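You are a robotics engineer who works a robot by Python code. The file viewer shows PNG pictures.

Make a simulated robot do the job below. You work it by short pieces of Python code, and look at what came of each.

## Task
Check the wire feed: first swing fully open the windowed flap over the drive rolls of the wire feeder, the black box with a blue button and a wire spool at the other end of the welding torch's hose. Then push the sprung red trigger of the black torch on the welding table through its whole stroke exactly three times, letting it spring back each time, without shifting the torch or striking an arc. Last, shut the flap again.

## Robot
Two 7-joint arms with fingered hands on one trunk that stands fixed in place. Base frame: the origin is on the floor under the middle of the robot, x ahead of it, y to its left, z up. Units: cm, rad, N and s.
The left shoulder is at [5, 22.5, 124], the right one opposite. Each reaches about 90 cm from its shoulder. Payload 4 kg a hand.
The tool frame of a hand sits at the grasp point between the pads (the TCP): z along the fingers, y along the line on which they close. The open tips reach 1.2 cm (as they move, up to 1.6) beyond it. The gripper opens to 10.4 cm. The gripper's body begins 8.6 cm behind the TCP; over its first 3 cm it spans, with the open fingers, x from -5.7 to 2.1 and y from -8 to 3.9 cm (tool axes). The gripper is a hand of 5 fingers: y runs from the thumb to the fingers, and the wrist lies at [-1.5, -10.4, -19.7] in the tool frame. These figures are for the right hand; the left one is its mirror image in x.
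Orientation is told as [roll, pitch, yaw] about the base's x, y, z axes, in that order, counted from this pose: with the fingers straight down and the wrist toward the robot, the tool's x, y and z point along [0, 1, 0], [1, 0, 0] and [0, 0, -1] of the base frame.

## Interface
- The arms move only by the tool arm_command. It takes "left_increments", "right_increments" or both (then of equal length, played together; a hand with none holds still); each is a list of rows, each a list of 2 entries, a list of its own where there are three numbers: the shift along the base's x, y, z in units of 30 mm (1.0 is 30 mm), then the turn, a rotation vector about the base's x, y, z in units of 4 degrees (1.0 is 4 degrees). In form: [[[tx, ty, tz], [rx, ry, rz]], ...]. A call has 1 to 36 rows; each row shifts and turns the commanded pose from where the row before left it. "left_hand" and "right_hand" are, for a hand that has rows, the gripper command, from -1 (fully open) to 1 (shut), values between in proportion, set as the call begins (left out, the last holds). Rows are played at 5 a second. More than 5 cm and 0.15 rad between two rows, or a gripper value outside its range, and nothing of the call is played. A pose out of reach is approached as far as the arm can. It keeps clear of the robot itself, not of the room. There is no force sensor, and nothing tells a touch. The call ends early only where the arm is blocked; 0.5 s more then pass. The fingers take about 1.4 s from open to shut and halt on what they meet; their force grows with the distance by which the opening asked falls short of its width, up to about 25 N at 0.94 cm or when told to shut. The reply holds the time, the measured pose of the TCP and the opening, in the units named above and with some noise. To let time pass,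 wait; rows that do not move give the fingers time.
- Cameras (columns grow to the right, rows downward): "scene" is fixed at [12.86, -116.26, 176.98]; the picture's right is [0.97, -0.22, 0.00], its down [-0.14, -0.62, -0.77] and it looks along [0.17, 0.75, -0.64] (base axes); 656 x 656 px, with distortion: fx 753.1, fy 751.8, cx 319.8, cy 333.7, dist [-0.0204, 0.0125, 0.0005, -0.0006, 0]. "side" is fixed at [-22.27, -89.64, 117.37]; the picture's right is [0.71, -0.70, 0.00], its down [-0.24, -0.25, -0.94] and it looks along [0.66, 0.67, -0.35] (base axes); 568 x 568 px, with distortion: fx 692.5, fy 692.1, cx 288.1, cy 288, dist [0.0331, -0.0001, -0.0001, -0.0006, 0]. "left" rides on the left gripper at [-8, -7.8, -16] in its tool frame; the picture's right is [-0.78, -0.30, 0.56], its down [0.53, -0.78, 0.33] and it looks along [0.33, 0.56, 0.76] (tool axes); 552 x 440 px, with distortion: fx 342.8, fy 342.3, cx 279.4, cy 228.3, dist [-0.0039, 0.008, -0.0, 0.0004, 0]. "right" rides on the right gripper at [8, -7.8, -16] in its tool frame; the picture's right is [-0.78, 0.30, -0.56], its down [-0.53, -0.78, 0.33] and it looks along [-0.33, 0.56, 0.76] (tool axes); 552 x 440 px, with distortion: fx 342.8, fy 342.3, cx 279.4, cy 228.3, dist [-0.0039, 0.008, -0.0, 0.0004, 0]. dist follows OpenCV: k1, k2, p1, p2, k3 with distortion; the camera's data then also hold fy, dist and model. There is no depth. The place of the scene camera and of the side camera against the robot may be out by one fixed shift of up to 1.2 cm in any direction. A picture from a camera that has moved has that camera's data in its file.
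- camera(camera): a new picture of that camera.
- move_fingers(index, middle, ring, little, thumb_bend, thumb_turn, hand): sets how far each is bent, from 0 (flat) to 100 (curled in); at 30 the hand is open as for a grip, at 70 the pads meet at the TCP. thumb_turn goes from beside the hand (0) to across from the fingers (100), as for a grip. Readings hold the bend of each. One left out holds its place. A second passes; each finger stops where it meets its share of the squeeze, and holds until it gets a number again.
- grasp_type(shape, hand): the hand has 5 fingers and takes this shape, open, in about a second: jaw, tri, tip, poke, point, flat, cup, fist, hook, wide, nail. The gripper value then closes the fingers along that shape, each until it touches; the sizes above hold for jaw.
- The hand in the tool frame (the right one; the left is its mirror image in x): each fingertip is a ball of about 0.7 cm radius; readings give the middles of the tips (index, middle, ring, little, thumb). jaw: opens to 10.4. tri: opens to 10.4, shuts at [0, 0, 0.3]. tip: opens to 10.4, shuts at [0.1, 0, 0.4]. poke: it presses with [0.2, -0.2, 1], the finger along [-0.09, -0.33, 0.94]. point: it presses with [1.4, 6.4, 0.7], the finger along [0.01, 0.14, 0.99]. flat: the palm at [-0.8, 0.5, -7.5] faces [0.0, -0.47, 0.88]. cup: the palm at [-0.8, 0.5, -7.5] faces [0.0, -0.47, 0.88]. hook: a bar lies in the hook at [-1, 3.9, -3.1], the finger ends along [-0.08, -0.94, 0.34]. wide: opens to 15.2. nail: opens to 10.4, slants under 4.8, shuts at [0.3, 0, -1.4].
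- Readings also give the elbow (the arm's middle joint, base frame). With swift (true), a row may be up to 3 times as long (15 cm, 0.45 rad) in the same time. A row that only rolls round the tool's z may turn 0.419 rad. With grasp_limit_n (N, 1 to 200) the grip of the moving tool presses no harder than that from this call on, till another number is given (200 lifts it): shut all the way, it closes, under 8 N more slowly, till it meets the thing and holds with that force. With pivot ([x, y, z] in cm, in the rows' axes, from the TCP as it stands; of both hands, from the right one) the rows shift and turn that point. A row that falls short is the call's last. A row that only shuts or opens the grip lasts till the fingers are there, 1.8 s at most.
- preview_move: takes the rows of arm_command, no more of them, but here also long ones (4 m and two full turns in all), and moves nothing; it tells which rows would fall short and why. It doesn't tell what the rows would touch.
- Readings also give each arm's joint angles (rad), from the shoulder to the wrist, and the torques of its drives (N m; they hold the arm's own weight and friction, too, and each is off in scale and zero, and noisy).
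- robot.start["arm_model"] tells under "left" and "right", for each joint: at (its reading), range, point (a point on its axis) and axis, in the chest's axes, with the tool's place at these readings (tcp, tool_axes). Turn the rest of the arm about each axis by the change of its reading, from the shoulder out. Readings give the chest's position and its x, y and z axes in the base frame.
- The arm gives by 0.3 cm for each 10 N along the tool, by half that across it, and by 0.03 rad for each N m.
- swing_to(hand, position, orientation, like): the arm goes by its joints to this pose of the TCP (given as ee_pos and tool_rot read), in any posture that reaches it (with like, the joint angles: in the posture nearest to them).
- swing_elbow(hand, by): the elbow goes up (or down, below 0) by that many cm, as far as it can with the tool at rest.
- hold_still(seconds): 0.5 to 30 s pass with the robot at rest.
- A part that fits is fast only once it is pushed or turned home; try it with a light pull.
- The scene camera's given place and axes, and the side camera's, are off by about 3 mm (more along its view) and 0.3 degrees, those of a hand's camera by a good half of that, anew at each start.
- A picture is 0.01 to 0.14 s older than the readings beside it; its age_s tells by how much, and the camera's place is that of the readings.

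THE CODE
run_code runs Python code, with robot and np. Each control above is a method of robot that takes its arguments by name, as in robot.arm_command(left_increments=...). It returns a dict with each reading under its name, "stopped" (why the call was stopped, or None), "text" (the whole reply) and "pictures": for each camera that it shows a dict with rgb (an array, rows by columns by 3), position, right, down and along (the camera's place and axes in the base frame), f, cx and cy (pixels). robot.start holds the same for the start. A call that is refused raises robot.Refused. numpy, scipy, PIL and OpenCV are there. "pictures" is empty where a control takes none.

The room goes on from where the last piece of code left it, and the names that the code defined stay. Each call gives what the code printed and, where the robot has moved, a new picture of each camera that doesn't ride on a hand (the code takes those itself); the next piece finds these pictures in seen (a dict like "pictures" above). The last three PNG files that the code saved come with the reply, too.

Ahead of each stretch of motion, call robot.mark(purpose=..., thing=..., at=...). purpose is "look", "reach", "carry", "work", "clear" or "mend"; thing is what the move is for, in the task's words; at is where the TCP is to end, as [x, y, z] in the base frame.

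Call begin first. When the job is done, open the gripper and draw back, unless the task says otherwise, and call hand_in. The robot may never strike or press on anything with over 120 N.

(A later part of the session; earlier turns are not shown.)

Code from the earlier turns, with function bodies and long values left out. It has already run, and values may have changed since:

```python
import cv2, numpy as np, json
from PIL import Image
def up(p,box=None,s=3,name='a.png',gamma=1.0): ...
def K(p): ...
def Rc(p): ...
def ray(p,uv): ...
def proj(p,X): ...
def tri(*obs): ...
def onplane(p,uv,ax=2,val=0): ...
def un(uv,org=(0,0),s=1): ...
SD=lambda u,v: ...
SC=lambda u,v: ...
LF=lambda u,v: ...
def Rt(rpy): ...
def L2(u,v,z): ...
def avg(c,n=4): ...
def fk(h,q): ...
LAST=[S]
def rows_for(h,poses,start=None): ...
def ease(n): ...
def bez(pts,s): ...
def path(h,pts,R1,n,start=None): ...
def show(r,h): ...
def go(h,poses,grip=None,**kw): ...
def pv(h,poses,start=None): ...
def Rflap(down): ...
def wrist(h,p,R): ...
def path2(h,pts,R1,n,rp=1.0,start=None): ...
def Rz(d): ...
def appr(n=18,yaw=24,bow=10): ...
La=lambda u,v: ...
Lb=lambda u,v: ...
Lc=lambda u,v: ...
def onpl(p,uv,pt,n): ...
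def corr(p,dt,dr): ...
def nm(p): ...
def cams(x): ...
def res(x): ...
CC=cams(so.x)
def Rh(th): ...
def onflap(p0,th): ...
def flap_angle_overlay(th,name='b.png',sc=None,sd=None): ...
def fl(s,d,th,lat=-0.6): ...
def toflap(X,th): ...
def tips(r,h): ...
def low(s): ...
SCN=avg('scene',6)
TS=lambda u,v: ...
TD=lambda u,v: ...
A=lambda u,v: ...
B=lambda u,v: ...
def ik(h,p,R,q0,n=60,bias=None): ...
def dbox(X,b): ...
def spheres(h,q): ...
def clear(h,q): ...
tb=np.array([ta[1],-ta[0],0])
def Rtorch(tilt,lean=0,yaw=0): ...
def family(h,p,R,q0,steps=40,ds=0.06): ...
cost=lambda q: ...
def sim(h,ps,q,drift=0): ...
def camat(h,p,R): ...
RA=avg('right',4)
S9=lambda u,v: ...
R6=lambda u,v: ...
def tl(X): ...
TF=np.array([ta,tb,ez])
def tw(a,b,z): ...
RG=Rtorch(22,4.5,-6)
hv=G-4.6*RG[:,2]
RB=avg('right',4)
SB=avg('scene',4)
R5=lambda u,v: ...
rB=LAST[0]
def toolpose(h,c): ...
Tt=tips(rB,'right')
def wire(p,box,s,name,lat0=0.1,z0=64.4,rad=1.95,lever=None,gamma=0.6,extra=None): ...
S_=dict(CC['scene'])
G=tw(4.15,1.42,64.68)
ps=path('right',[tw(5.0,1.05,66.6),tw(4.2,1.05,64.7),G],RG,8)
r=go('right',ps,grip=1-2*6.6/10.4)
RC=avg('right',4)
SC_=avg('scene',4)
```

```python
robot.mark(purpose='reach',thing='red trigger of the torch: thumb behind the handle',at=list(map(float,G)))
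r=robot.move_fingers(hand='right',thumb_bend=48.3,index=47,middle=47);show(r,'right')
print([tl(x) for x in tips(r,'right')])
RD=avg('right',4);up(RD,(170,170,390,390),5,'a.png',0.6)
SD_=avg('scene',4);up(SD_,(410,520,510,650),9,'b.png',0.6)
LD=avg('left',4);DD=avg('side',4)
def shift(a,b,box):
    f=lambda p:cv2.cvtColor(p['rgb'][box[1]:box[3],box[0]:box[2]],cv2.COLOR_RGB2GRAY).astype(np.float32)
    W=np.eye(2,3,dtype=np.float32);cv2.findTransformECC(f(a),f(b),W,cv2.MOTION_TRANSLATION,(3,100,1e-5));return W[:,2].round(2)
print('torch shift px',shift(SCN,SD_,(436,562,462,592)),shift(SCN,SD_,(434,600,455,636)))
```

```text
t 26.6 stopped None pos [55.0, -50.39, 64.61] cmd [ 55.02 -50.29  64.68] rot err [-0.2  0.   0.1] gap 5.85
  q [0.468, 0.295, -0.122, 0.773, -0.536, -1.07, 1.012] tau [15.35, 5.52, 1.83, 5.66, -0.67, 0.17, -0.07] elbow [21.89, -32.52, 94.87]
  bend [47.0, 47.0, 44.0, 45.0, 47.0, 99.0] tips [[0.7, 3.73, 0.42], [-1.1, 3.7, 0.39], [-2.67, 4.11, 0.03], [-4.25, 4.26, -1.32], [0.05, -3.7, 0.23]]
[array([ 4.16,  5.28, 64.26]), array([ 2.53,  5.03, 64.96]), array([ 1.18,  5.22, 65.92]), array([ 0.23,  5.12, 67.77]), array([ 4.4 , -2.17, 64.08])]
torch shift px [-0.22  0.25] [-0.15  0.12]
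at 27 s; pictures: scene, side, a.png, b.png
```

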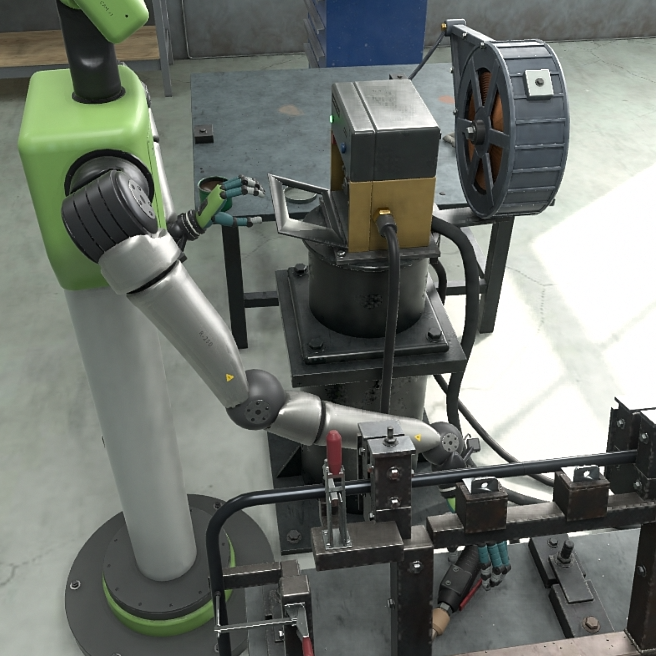

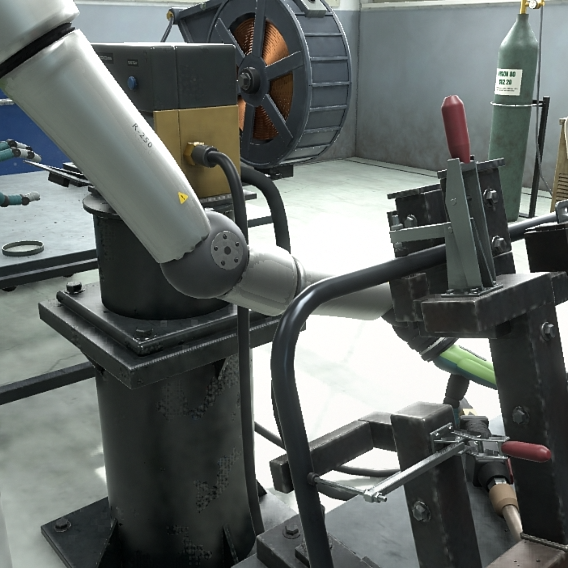

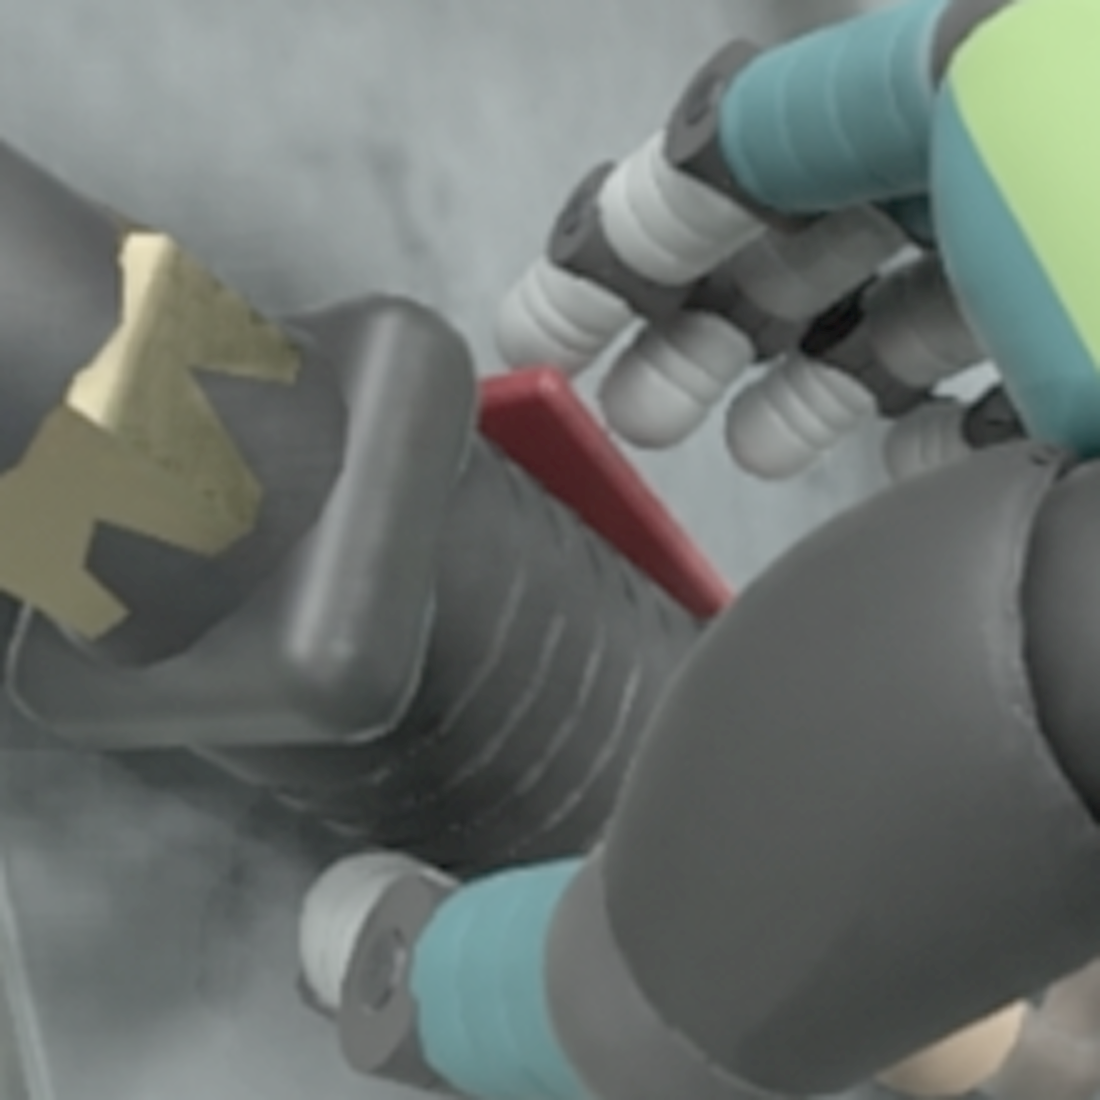

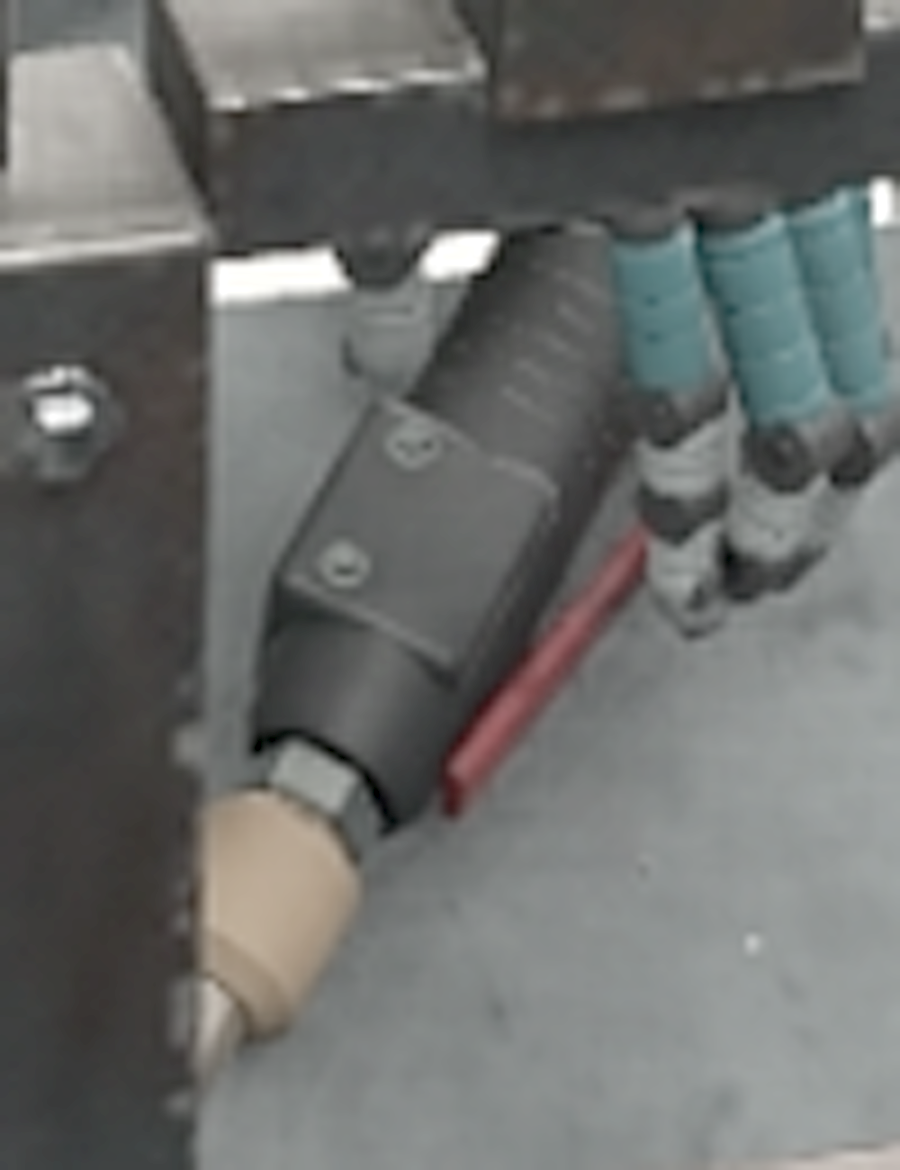

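```python
def snap(c): return robot.camera(camera=c)['pictures'][c]
def crop(p,box,s,g=0.6):
    I=cv2.resize(p['rgb'][box[1]:box[3],box[0]:box[2]],None,fx=s,fy=s,interpolation=cv2.INTER_CUBIC); return (255*(I/255.)**g).astype(np.uint8)
def stroke(n,val=67):
    robot.mark(purpose='work',thing='push the red trigger of the torch and let it spring back (%d of 3)'%n,at=list(map(float,G)))
    r=robot.move_fingers(hand='right',index=val,middle=val); a=snap('right'); b=snap('scene')
    T1=[tl(x) for x in tips(r,'right')]; r1=r
    if T1[0][1]>3.85:
        print('not home yet',T1[0]); r1=robot.move_fingers(hand='right',index=74,middle=74); a=snap('right'); b=snap('scene'); T1=[tl(x) for x in tips(r1,'right')]
    r2=robot.move_fingers(hand='right',index=47,middle=47)
    c=snap('right'); d=snap('scene')
    show(r1,'right');print(T1);show(r2,'right');print([tl(x) for x in tips(r2,'right')])
    Image.fromarray(np.hstack([crop(a,(190,190,370,380),5),crop(c,(190,190,370,380),5)])).save('a.png')
    Image.fromarray(np.hstack([crop(b,(420,535,510,645),9),crop(d,(420,535,510,645),9)])).save('b.png')
    print('torch shift px pressed',shift(SCN,b,(436,562,460,590)),shift(SCN,b,(434,604,452,636)),'released',shift(SCN,d,(436,562,460,590)),shift(SCN,d,(434,604,452,636)))
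    return a,b,c,d
st1=stroke(1)
LE=avg('left',2)
Image.fromarray(np.hstack([crop(LD,(280,200,460,340),5),crop(LE,(280,200,460,340),5)])).save('c.png')
```

```text
t 27.9 stopped None pos [55.07, -50.4, 64.68] cmd [ 55.02 -50.29  64.68] rot err [-0.3 -0.2  0.4] gap 4.47
  q [0.469, 0.297, -0.122, 0.771, -0.536, -1.066, 1.012] tau [14.31, 4.42, 1.35, 4.78, -0.08, -0.26, -0.09] elbow [21.88, -32.51, 95.13]
  bend [56.0, 55.0, 44.0, 45.0, 48.0, 99.0] tips [[0.72, 2.21, 0.67], [-1.27, 2.31, 0.81], [-2.67, 4.11, 0.03], [-4.25, 4.26, -1.32], [0.05, -3.7, 0.23]]
[array([ 4.3 ,  3.85, 63.98]), array([ 2.41,  3.71, 64.6 ]), array([ 1.24,  5.29, 66.  ]), array([ 0.29,  5.19, 67.85]), array([ 4.43, -2.12, 64.14])]
t 29.2 stopped None pos [54.98, -50.3, 64.65] cmd [ 55.02 -50.29  64.68] rot err [-0.3 -0.1  0.2] gap 5.85
  q [0.468, 0.295, -0.122, 0.773, -0.536, -1.07, 1.012] tau [16.1, 6.43, 1.68, 5.65, -0.67, 0.16, -0.06] elbow [21.94, -32.4, 94.88]
  bend [46.0, 47.0, 44.0, 45.0, 46.0, 99.0] tips [[0.75, 3.58, 0.61], [-1.19, 3.51, 0.53], [-2.67, 4.11, 0.03], [-4.25, 4.26, -1.32], [-0.05, -3.69, 0.31]]
[array([ 4.21,  5.07, 64.1 ]), array([ 2.46,  4.76, 64.9 ]), array([ 1.24,  5.15, 65.96]), array([ 0.29,  5.05, 67.82]), array([ 4.32, -2.25, 64.08])]
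torch shift px pressed [-0.4   0.15] [-0.13  0.32] released [-0.29  0.29] [-0.13  0.26]
at 29 s; pictures: scene, side, a.png, b.png, c.png
```

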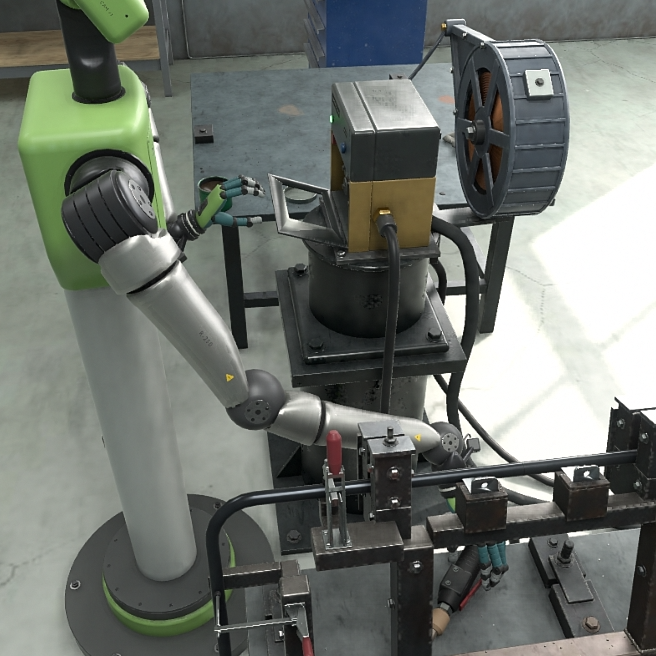

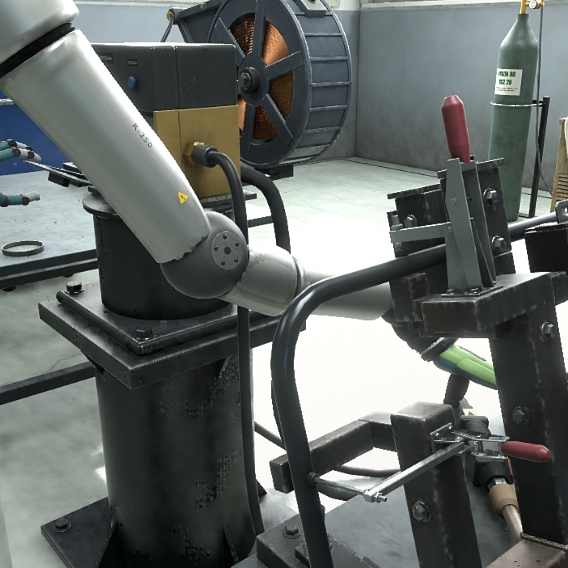

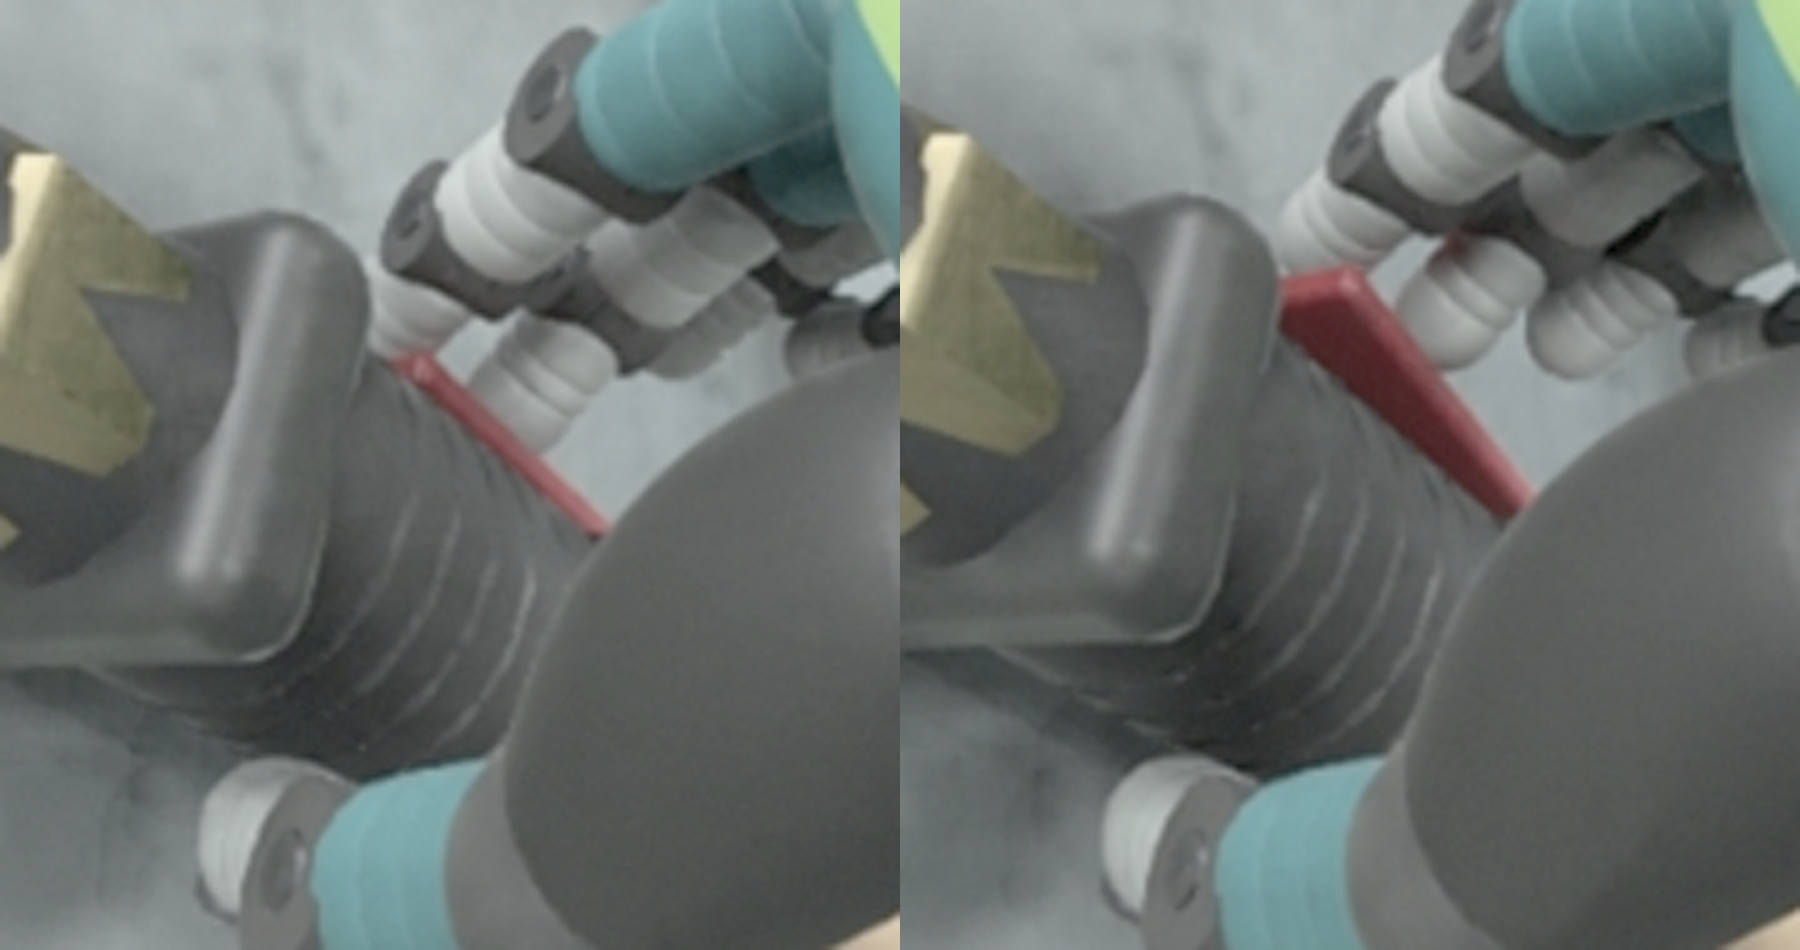

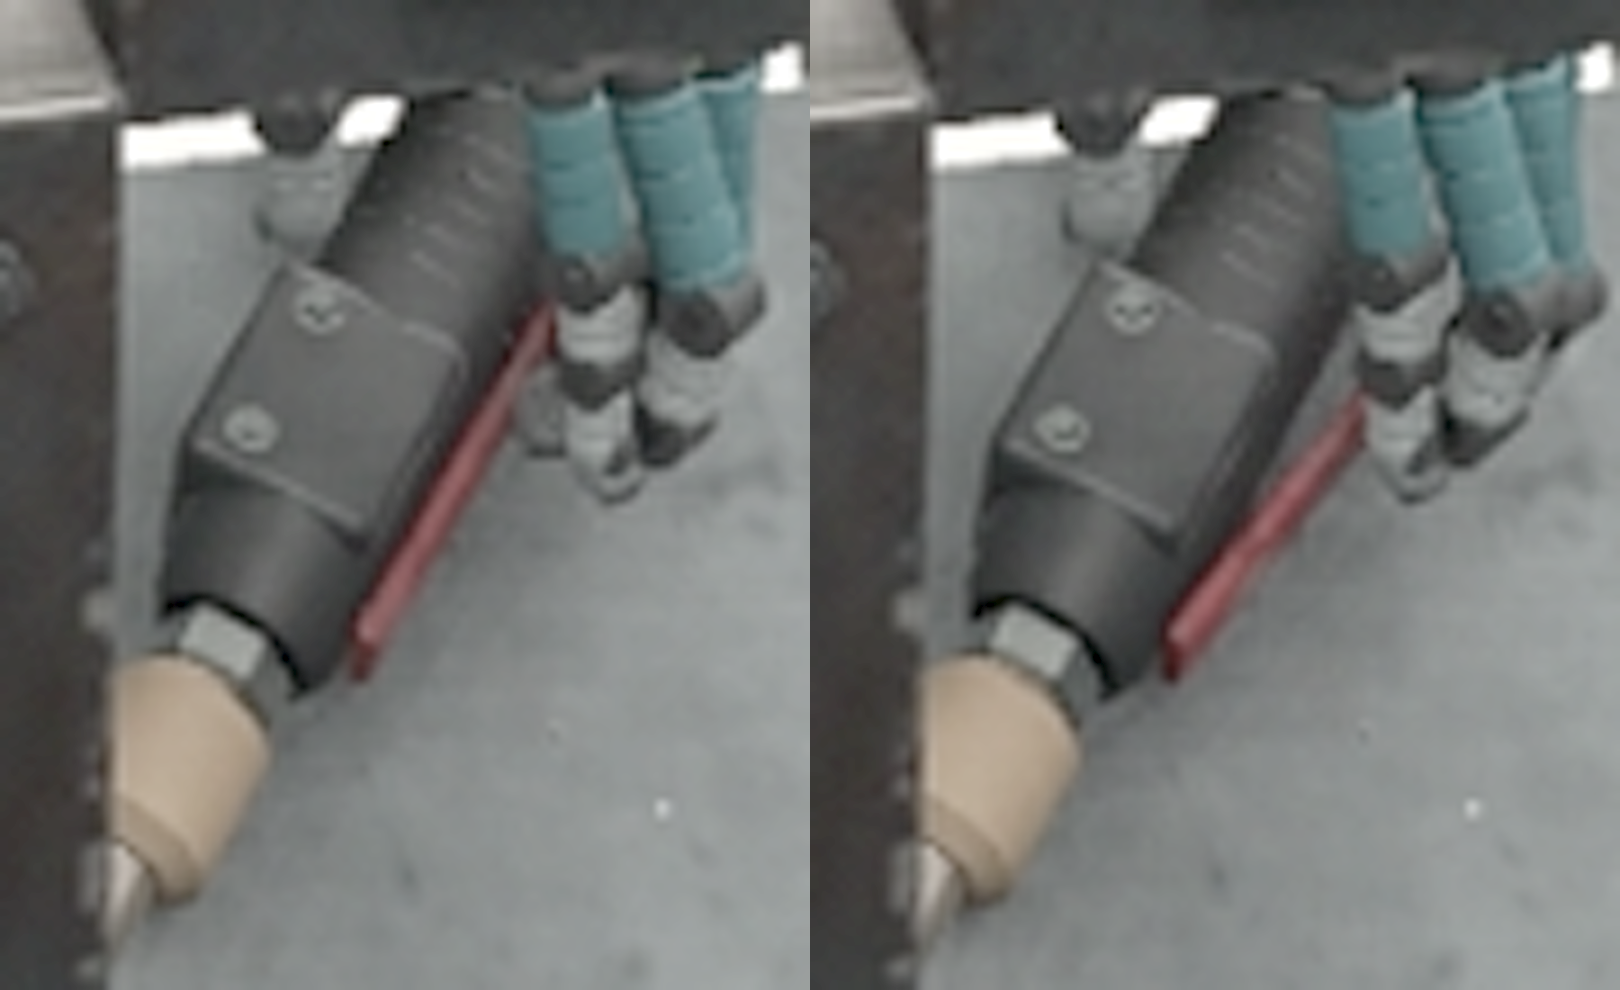

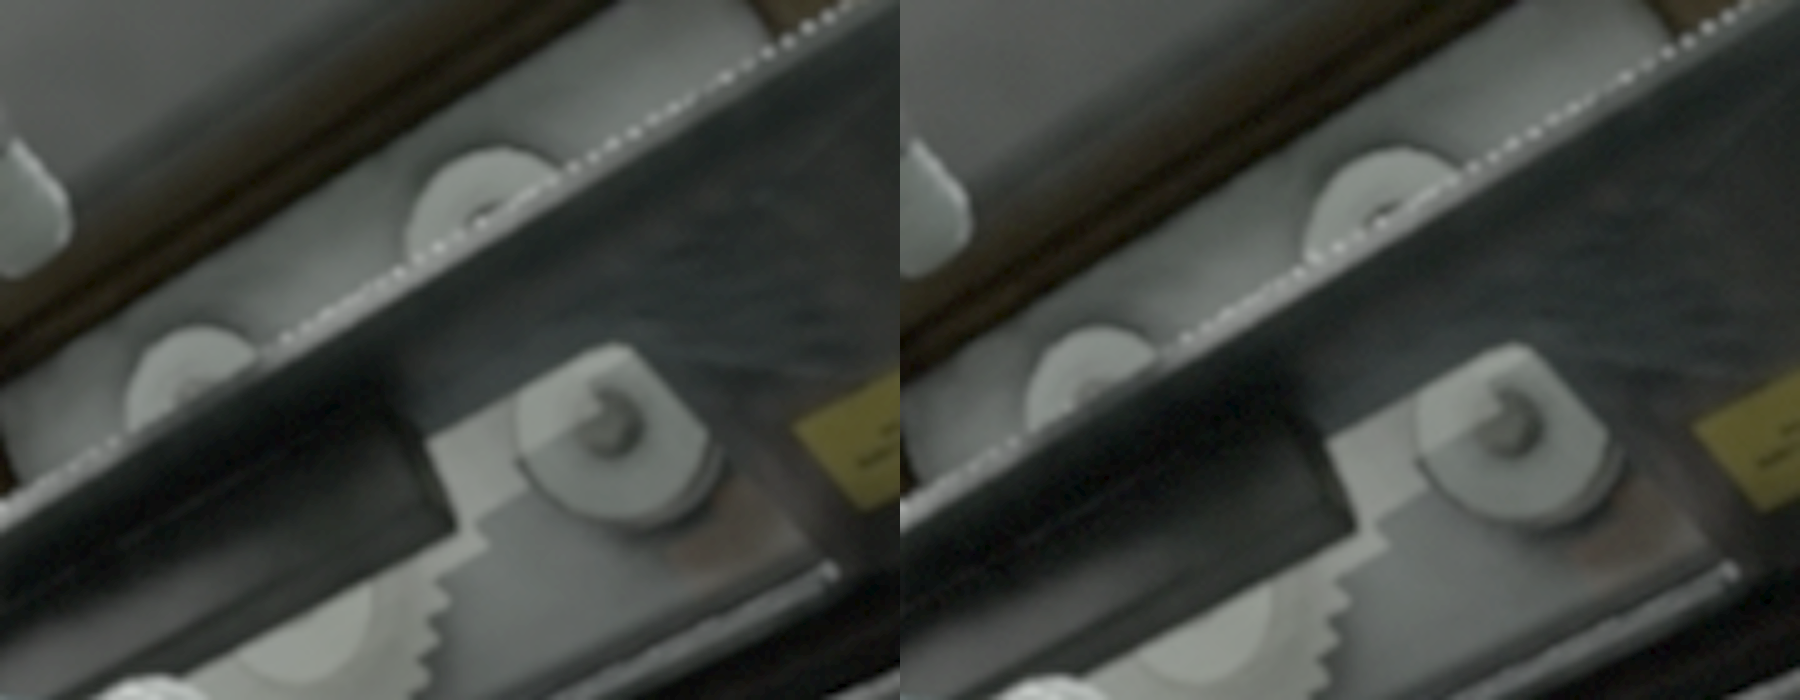

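```python
def lever_angle(p):
    im=p['rgb'].astype(float); red=np.clip(im[...,0]-0.5*(im[...,1]+im[...,2])-12,0,None)
    pts=[]
    for v in range(584,603):
        w=red[v,455:490]; 
        if w.sum()>30: pts.append(onplane(CC['scene'],((w*np.arange(455,490)).sum()/w.sum(),v),2,64.9))
    L=np.array([tl(x) for x in pts]); k=np.polyfit(L[:,0],L[:,1],1); return round(np.degrees(np.arctan(k[0])),2),round(np.polyval(k,-3),2),round(np.polyval(k,2),2)
print('rest',lever_angle(SCN),lever_angle(SD_),'pressed',lever_angle(st1[1]),'released',lever_angle(st1[3]))
def lever_tip(p):
    im=p['rgb'].astype(float); red=im[...,0]-0.5*(im[...,1]+im[...,2]); m=(red>25); m[:235]=0; m[:,:255]=0; m[310:]=0; m[:,325:]=0
    out=[]
    for u in range(284,308,4):
        vs=np.where(m[:,u])[0]
        if len(vs): out.append(tl(onplane(p,(u,vs.min()-0.5),2,65.25))[:2])
    return np.array(out)
for p in [RD,st1[0],st1[2]]: print(lever_tip(p).tolist())
```

```text
rest (np.float64(8.35), np.float64(2.54), np.float64(3.28)) (np.float64(7.89), np.float64(2.53), np.float64(3.22)) pressed (np.float64(0.79), np.float64(2.45), np.float64(2.51)) released (np.float64(8.07), np.float64(2.52), np.float64(3.22))
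[[4.72, 3.93], [4.25, 3.86], [3.76, 3.74], [3.28, 3.73], [2.76, 3.65], [2.21, 3.52]]
[[4.18, 3.02], [3.73, 2.99], [3.26, 2.96], [2.78, 2.94], [2.3, 2.97], [1.8, 3.0]]
[[4.76, 3.89], [4.31, 3.88], [3.83, 3.81], [3.32, 3.68], [2.81, 3.62], [2.28, 3.53]]
at 29 s; pictures: none, as the robot has not moved
```

```python
robot.mark(purpose='work',thing='push the red trigger of the torch and let it spring back (2 of 3)',at=list(map(float,G)))
ra=robot.move_fingers(hand='right',index=70); a1=snap('right'); b1=snap('scene')
rb=robot.move_fingers(hand='right',middle=70); a2=snap('right'); b2=snap('scene')
rc=robot.move_fingers(hand='right',index=46,middle=46); a3=snap('right'); b3=snap('scene')
for r,a,b in [(ra,a1,b1),(rb,a2,b2),(rc,a3,b3)]:
    show(r,'right'); print('  ',[tl(x) for x in tips(r,'right')][:2],lever_angle(b),lever_tip(a).tolist(),shift(SCN,b,(436,562,460,590)))
Image.fromarray(np.hstack([crop(a,(220,200,360,370),4) for a in (a1,a2,a3)])).save('a.png')
Image.fromarray(np.hstack([crop(b,(430,540,505,630),8) for b in (b1,b2,b3)])).save('b.png')
```

```text
t 30.4 stopped None pos [55.03, -50.33, 64.66] cmd [ 55.02 -50.29  64.68] rot err [-0.3 -0.1  0.2] gap 4.58
  q [0.469, 0.295, -0.122, 0.771, -0.538, -1.068, 1.014] tau [14.82, 4.48, 1.47, 4.98, -0.38, -0.14, -0.12] elbow [21.91, -32.34, 94.94]
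  bend [55.0, 47.0, 44.0, 45.0, 46.0, 99.0] tips [[0.94, 2.37, 0.72], [-1.16, 3.67, 0.41], [-2.67, 4.11, 0.03], [-4.25, 4.26, -1.32], [-0.05, -3.69, 0.31]]
   [array([ 4.48,  3.95, 63.84]), array([ 2.54,  4.97, 65.02])] (np.float64(1.74), np.float64(2.48), np.float64(2.64)) [[4.46, 2.94], [4.01, 2.92], [3.55, 2.9], [3.09, 2.94], [2.6, 2.9], [2.11, 2.94]] [-0.28  0.21]
t 31.6 stopped None pos [55.31, -50.48, 64.65] cmd [ 55.02 -50.29  64.68] rot err [-0.5 -0.1  0.3] gap 4.44
  q [0.471, 0.297, -0.122, 0.77, -0.538, -1.066, 1.012] tau [13.21, 2.99, 0.95, 4.28, 0.24, -0.51, -0.07] elbow [22.23, -32.79, 95.09]
  bend [56.0, 56.0, 44.0, 45.0, 48.0, 99.0] tips [[0.84, 2.09, 0.7], [-1.17, 2.17, 0.81], [-2.67, 4.11, 0.03], [-4.25, 4.26, -1.32], [0.1, -3.83, 0.33]]
   [array([ 4.52,  3.97, 63.87]), array([ 2.62,  3.8 , 64.53])] (np.float64(0.83), np.float64(2.46), np.float64(2.54)) [[4.15, 3.0], [3.69, 2.98], [3.22, 2.95], [2.76, 2.99], [2.28, 3.02], [1.76, 2.98]] [-0.28  0.27]
t 32.9 stopped None pos [55.09, -50.24, 64.63] cmd [ 55.02 -50.29  64.68] rot err [-0.3  0.   0.2] gap 5.81
  q [0.468, 0.295, -0.122, 0.773, -0.536, -1.07, 1.012] tau [16.23, 6.49, 1.64, 5.7, -0.66, 0.17, -0.06] elbow [21.85, -32.18, 94.84]
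  bend [47.0, 47.0, 44.0, 45.0, 47.0, 100.0] tips [[0.87, 3.61, 0.61], [-1.15, 3.65, 0.76], [-2.67, 4.11, 0.03], [-4.25, 4.26, -1.32], [-0.09, -3.61, 0.24]]
   [array([ 4.44,  5.15, 64.04]), array([ 2.52,  4.94, 64.66])] (np.float64(7.68), np.float64(2.53), np.float64(3.2)) [[4.76, 3.92], [4.31, 3.91], [3.81, 3.79], [3.31, 3.72], [2.8, 3.65], [2.28, 3.57]] [-0.3  0.3]
at 33 s; pictures: scene, side, a.png, b.png
```

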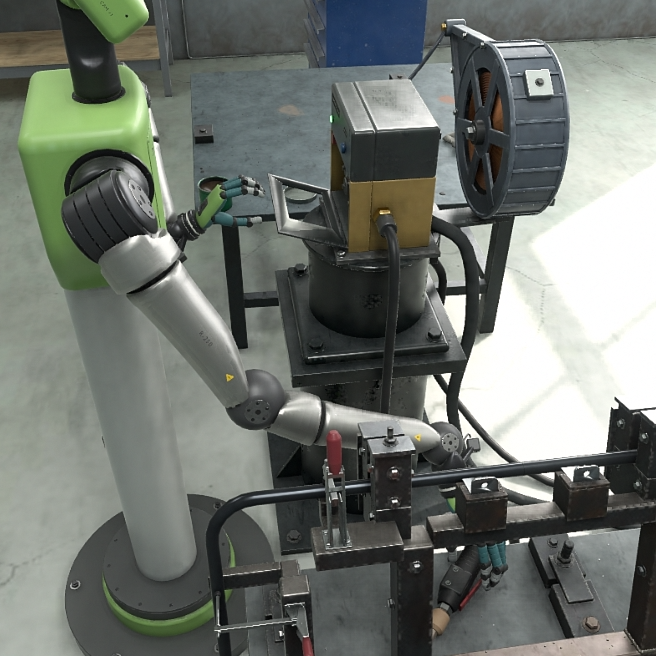

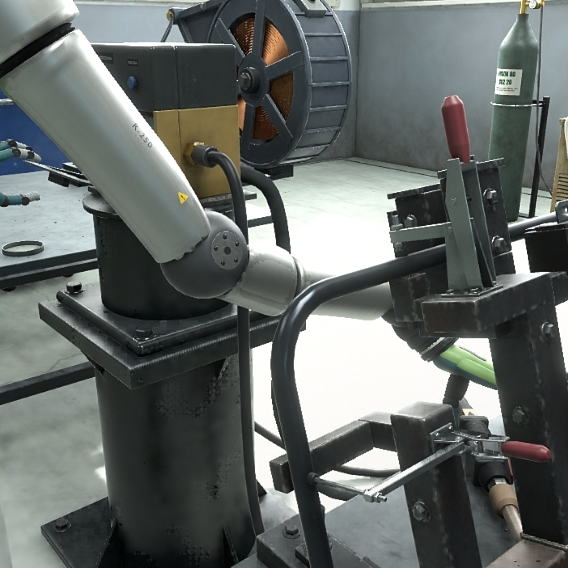

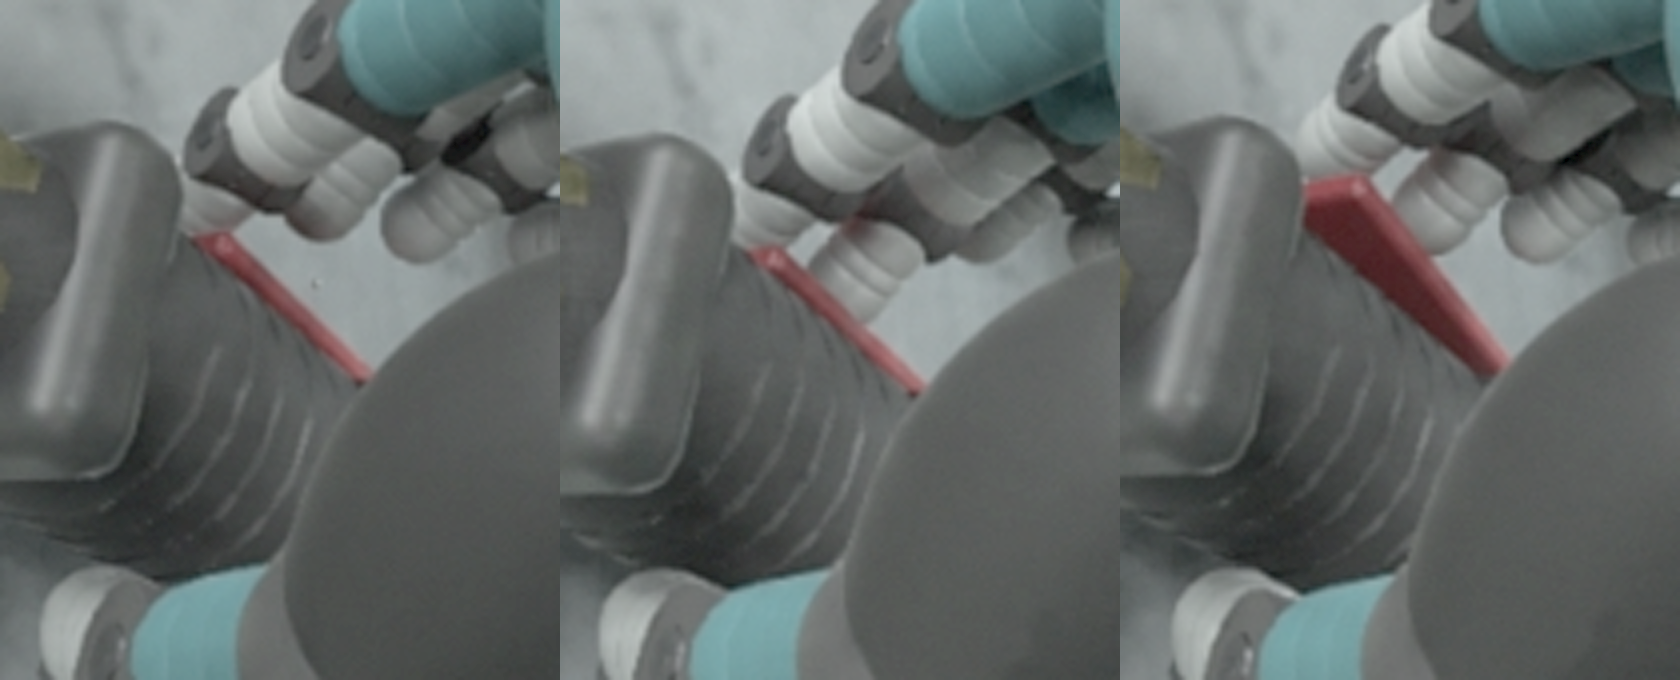

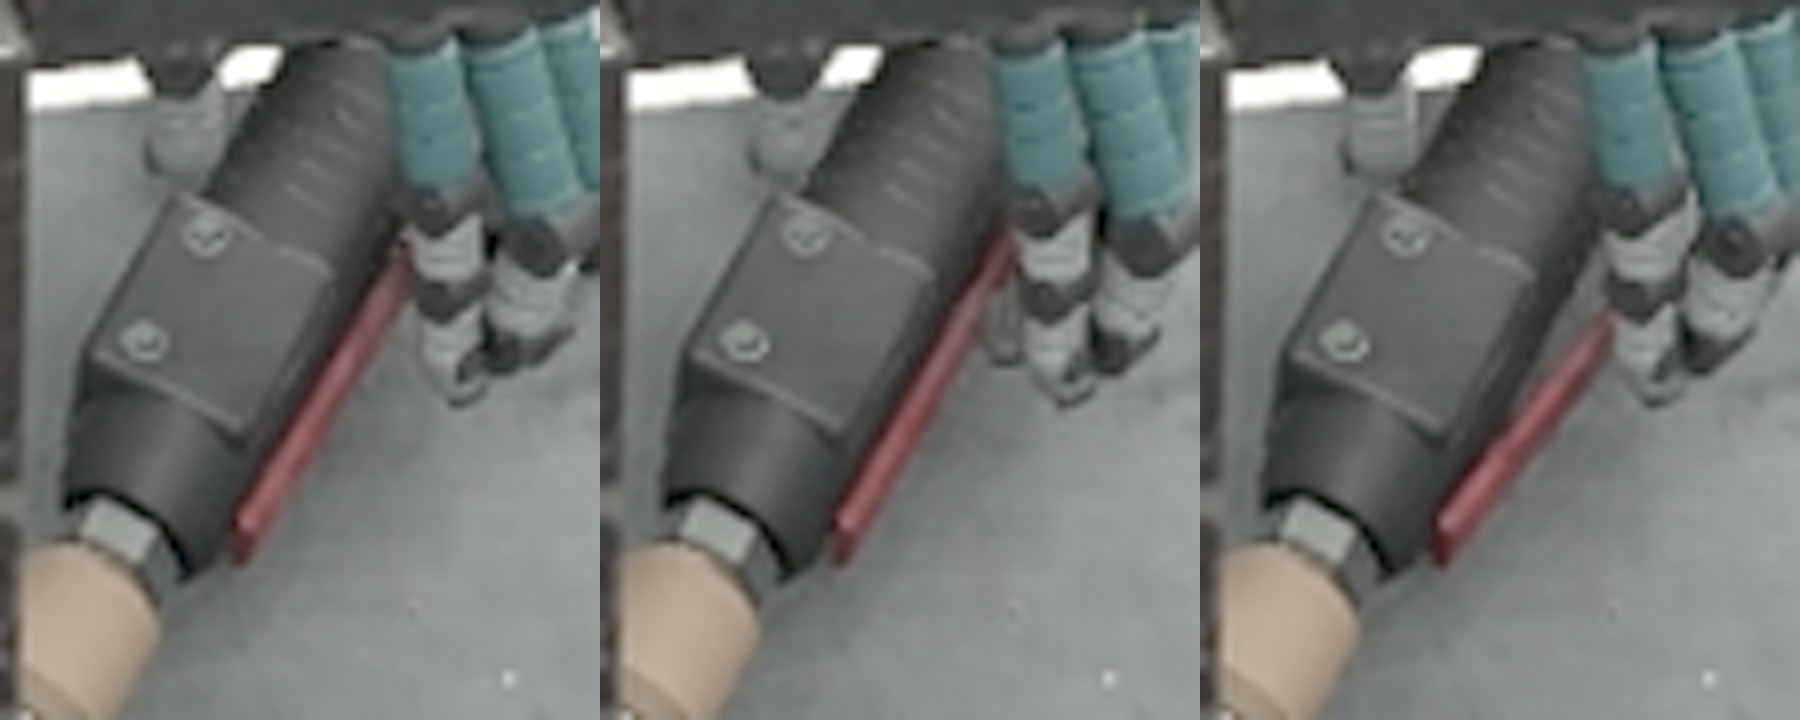

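```python
robot.mark(purpose='work',thing='push the red trigger of the torch and let it spring back (3 of 3)',at=list(map(float,G)))
ra=robot.move_fingers(hand='right',index=68,middle=68); a1=snap('right'); b1=snap('scene')
rc=robot.move_fingers(hand='right',index=43,middle=43); a3=snap('right'); b3=snap('scene')
for r,a,b in [(ra,a1,b1),(rc,a3,b3)]:
    show(r,'right'); print('  ',[tl(x) for x in tips(r,'right')],lever_angle(b),lever_tip(a).tolist(),shift(SCN,b,(436,562,460,590)))
Image.fromarray(np.hstack([crop(a,(220,200,360,370),4) for a in (a1,a3)])).save('a.png')
Image.fromarray(np.hstack([crop(b,(430,540,505,630),8) for b in (b1,b3)])).save('b.png')
```

```text
t 34.2 stopped None pos [55.14, -50.48, 64.83] cmd [ 55.02 -50.29  64.68] rot err [-0.3 -0.2  0.2] gap 4.41
  q [0.469, 0.297, -0.122, 0.771, -0.538, -1.068, 1.012] tau [13.86, 3.94, 1.41, 4.62, -0.06, -0.35, -0.14] elbow [22.21, -32.33, 94.91]
  bend [57.0, 55.0, 44.0, 45.0, 48.0, 100.0] tips [[0.74, 2.13, 0.64], [-1.11, 2.46, 0.76], [-2.67, 4.11, 0.03], [-4.25, 4.26, -1.32], [-0.09, -3.61, 0.24]]
   [array([ 4.32,  3.87, 64.14]), array([ 2.54,  3.97, 64.75]), array([ 1.22,  5.39, 66.15]), array([ 0.27,  5.28, 68.  ]), array([ 4.29, -1.94, 64.34])] (np.float64(1.17), np.float64(2.45), np.float64(2.55)) [[4.18, 2.85], [3.71, 2.76], [3.26, 2.8], [2.78, 2.77], [2.28, 2.74], [1.79, 2.77]] [-0.34  0.29]
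t 35.5 stopped None pos [55.02, -50.24, 64.56] cmd [ 55.02 -50.29  64.68] rot err [-0.3  0.1  0.1] gap 6.32
  q [0.468, 0.295, -0.122, 0.773, -0.536, -1.07, 1.012] tau [16.03, 6.2, 1.66, 5.69, -0.71, 0.16, -0.04] elbow [21.91, -32.7, 94.85]
  bend [43.0, 43.0, 44.0, 45.0, 47.0, 100.0] tips [[0.7, 4.07, 0.47], [-1.22, 4.07, 0.6], [-2.67, 4.11, 0.03], [-4.25, 4.26, -1.32], [-0.03, -3.75, 0.34]]
   [array([ 4.23,  5.53, 64.2 ]), array([ 2.42,  5.29, 64.8 ]), array([ 1.3 ,  5.13, 65.88]), array([ 0.36,  5.03, 67.73]), array([ 4.41, -2.32, 63.95])] (np.float64(7.62), np.float64(2.53), np.float64(3.2)) [[4.76, 3.85], [4.29, 3.79], [3.81, 3.72], [3.29, 3.59], [2.79, 3.57], [2.25, 3.44]] [-0.37  0.27]
at 35 s; pictures: scene, side, a.png, b.png
```

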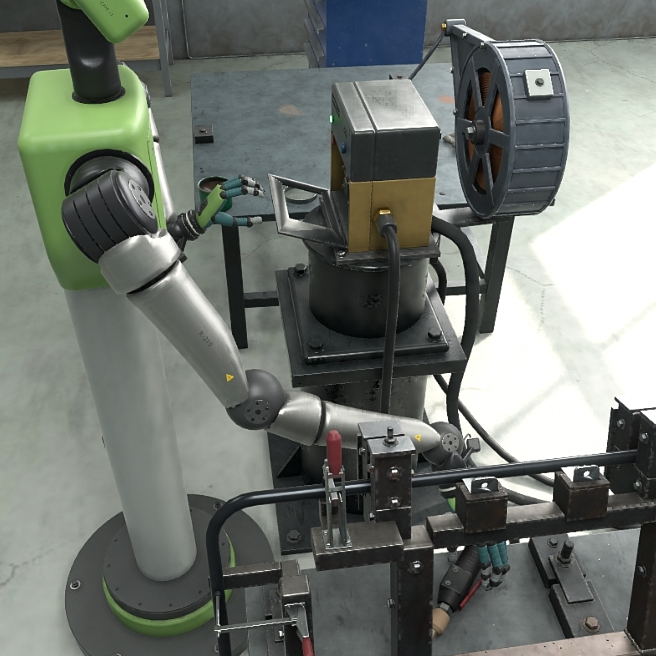

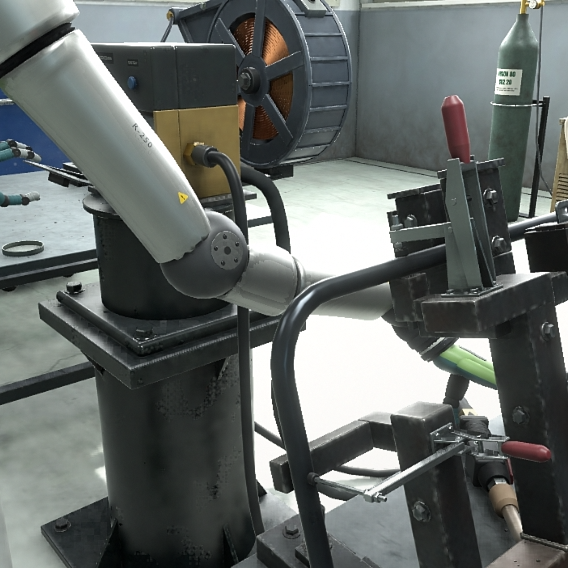

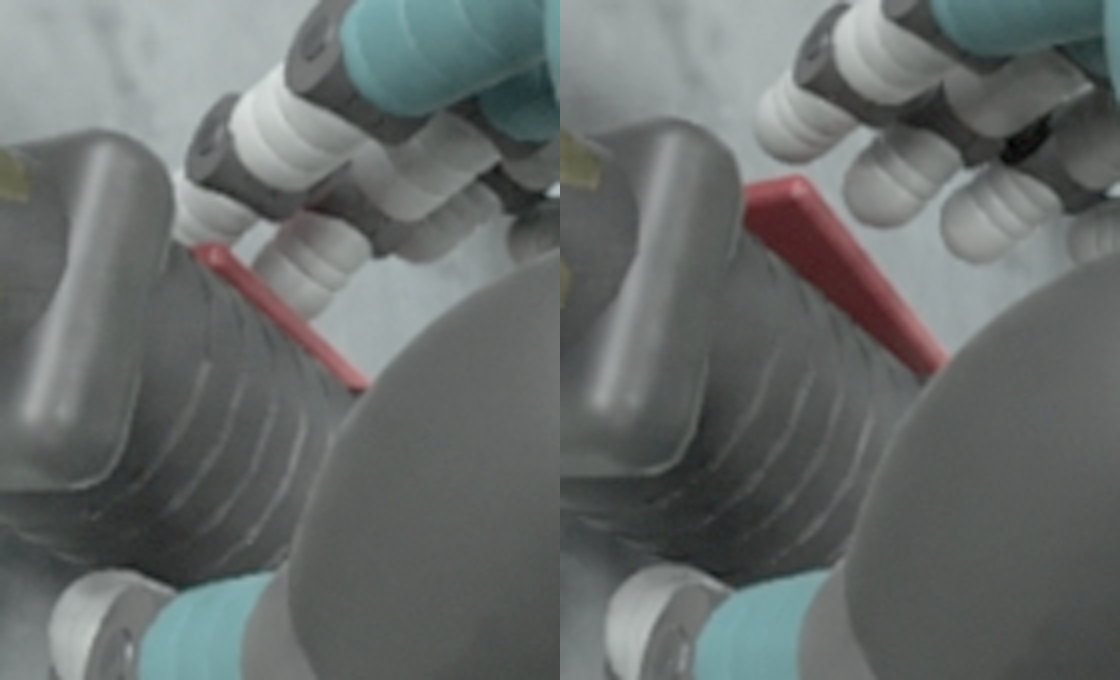

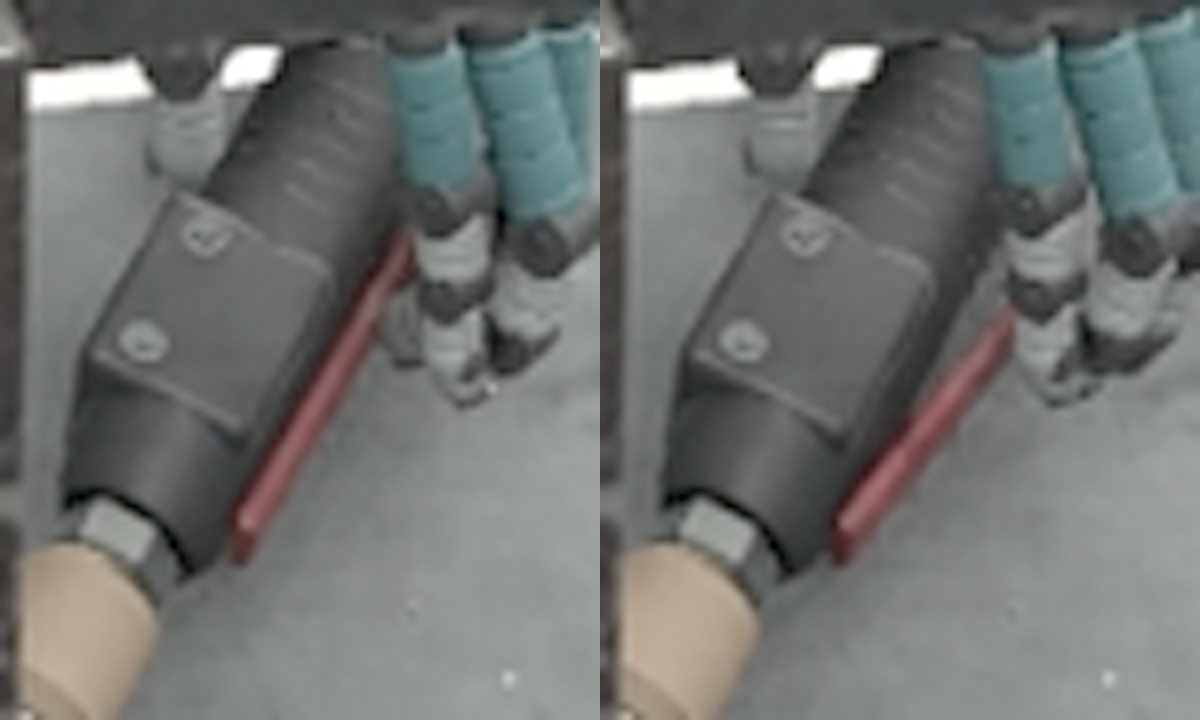

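```python
out=np.array([52.5,-34.0,77.0])
ps=[(G-0.15*tb,RG)]+path('right',[G-5*RG[:,2]-0.3*tb,G-10*RG[:,2]+np.array([-1.5,1,0]),out],RG,13,start=(G-0.15*tb,RG))
qq=sim('right',ps,np.array(LAST[0]['right_joint angles']),1)
for (p,R),q in list(zip(ps,qq))[::2]: print(tl(p),tl(p+R@[0.6,5.8,0.3]),tl(p+R@[0,-5.9,0.3]),clear('right',q))
t=robot.preview_move(right_increments=rows_for('right',ps))['text']; print(t[:60])
assert t.startswith('every row') and min(clear('right',q)[0] for q in qq)>3
robot.mark(purpose='clear',thing='torch',at=list(map(float,out)))
r=go('right',ps,grip=-1)
SE=avg('scene',4);print('torch shift',shift(SCN,SE,(436,562,460,590)),shift(SCN,SE,(434,604,452,636)),lever_angle(SE))
Image.fromarray(np.hstack([crop(b,(420,530,510,645),8) for b in (SCN,SE)])).save('a.png')
flap_angle_overlay([60,65,70],'b.png')
```

```text
[ 4.15  1.27 64.68] [ 3.98  7.11 64.63] [ 4.65 -4.57 63.94] (5.0, 'blk', 'palm')
[ 4.69  1.14 66.  ] [ 4.52  6.97 65.95] [ 5.19 -4.7  65.26] (5.2, 'blk', 'palm')
[ 5.61  0.64 68.18] [ 5.45  6.47 68.14] [ 6.11 -5.2  67.44] (6.2, 'blk', 'palm')
[ 6.95 -0.7  70.77] [ 6.78  5.13 70.72] [ 7.45 -6.54 70.03] (7.1, 'beam', 'palm')
[ 8.8  -3.31 73.28] [ 8.63  2.53 73.23] [ 9.3  -9.15 72.54] (7.2, 'beam', 'palm')
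[11.05 -7.01 75.32] [10.88 -1.17 75.27] [ 11.55 -12.85  74.58] (9.8, 'beam', 'palm')
[ 13.14 -10.68  76.64] [12.97 -4.84 76.6 ] [ 13.64 -16.52  75.9 ] (13.0, 'pipe', 'palm')
every row is in reach
right fingertips at the last pose, as 
t 38.7 stopped None pos [52.49, -34.02, 77.11] cmd [ 52.5 -34.   77. ] rot err [-0.4 -0.   0.1] gap 9.66
  q [0.318, 0.182, -0.267, 1.463, -0.564, -1.669, 0.911] tau [14.3, 1.8, 2.03, 5.88, -0.72, 0.22, -0.11] elbow [17.46, -28.25, 91.66]
  bend [31.0, 30.0, 30.0, 33.0, 34.0, 98.0] tips [[0.64, 5.77, 0.31], [-1.07, 5.9, 0.39], [-2.68, 5.79, 0.0], [-4.17, 5.52, -1.84], [-0.04, -5.98, 0.22]]
torch shift [-0.19 -0.02] [-0.13  0.07] (np.float64(8.36), np.float64(2.52), np.float64(3.26))
at 44 s; pictures: scene, side, a.png, b.png
```

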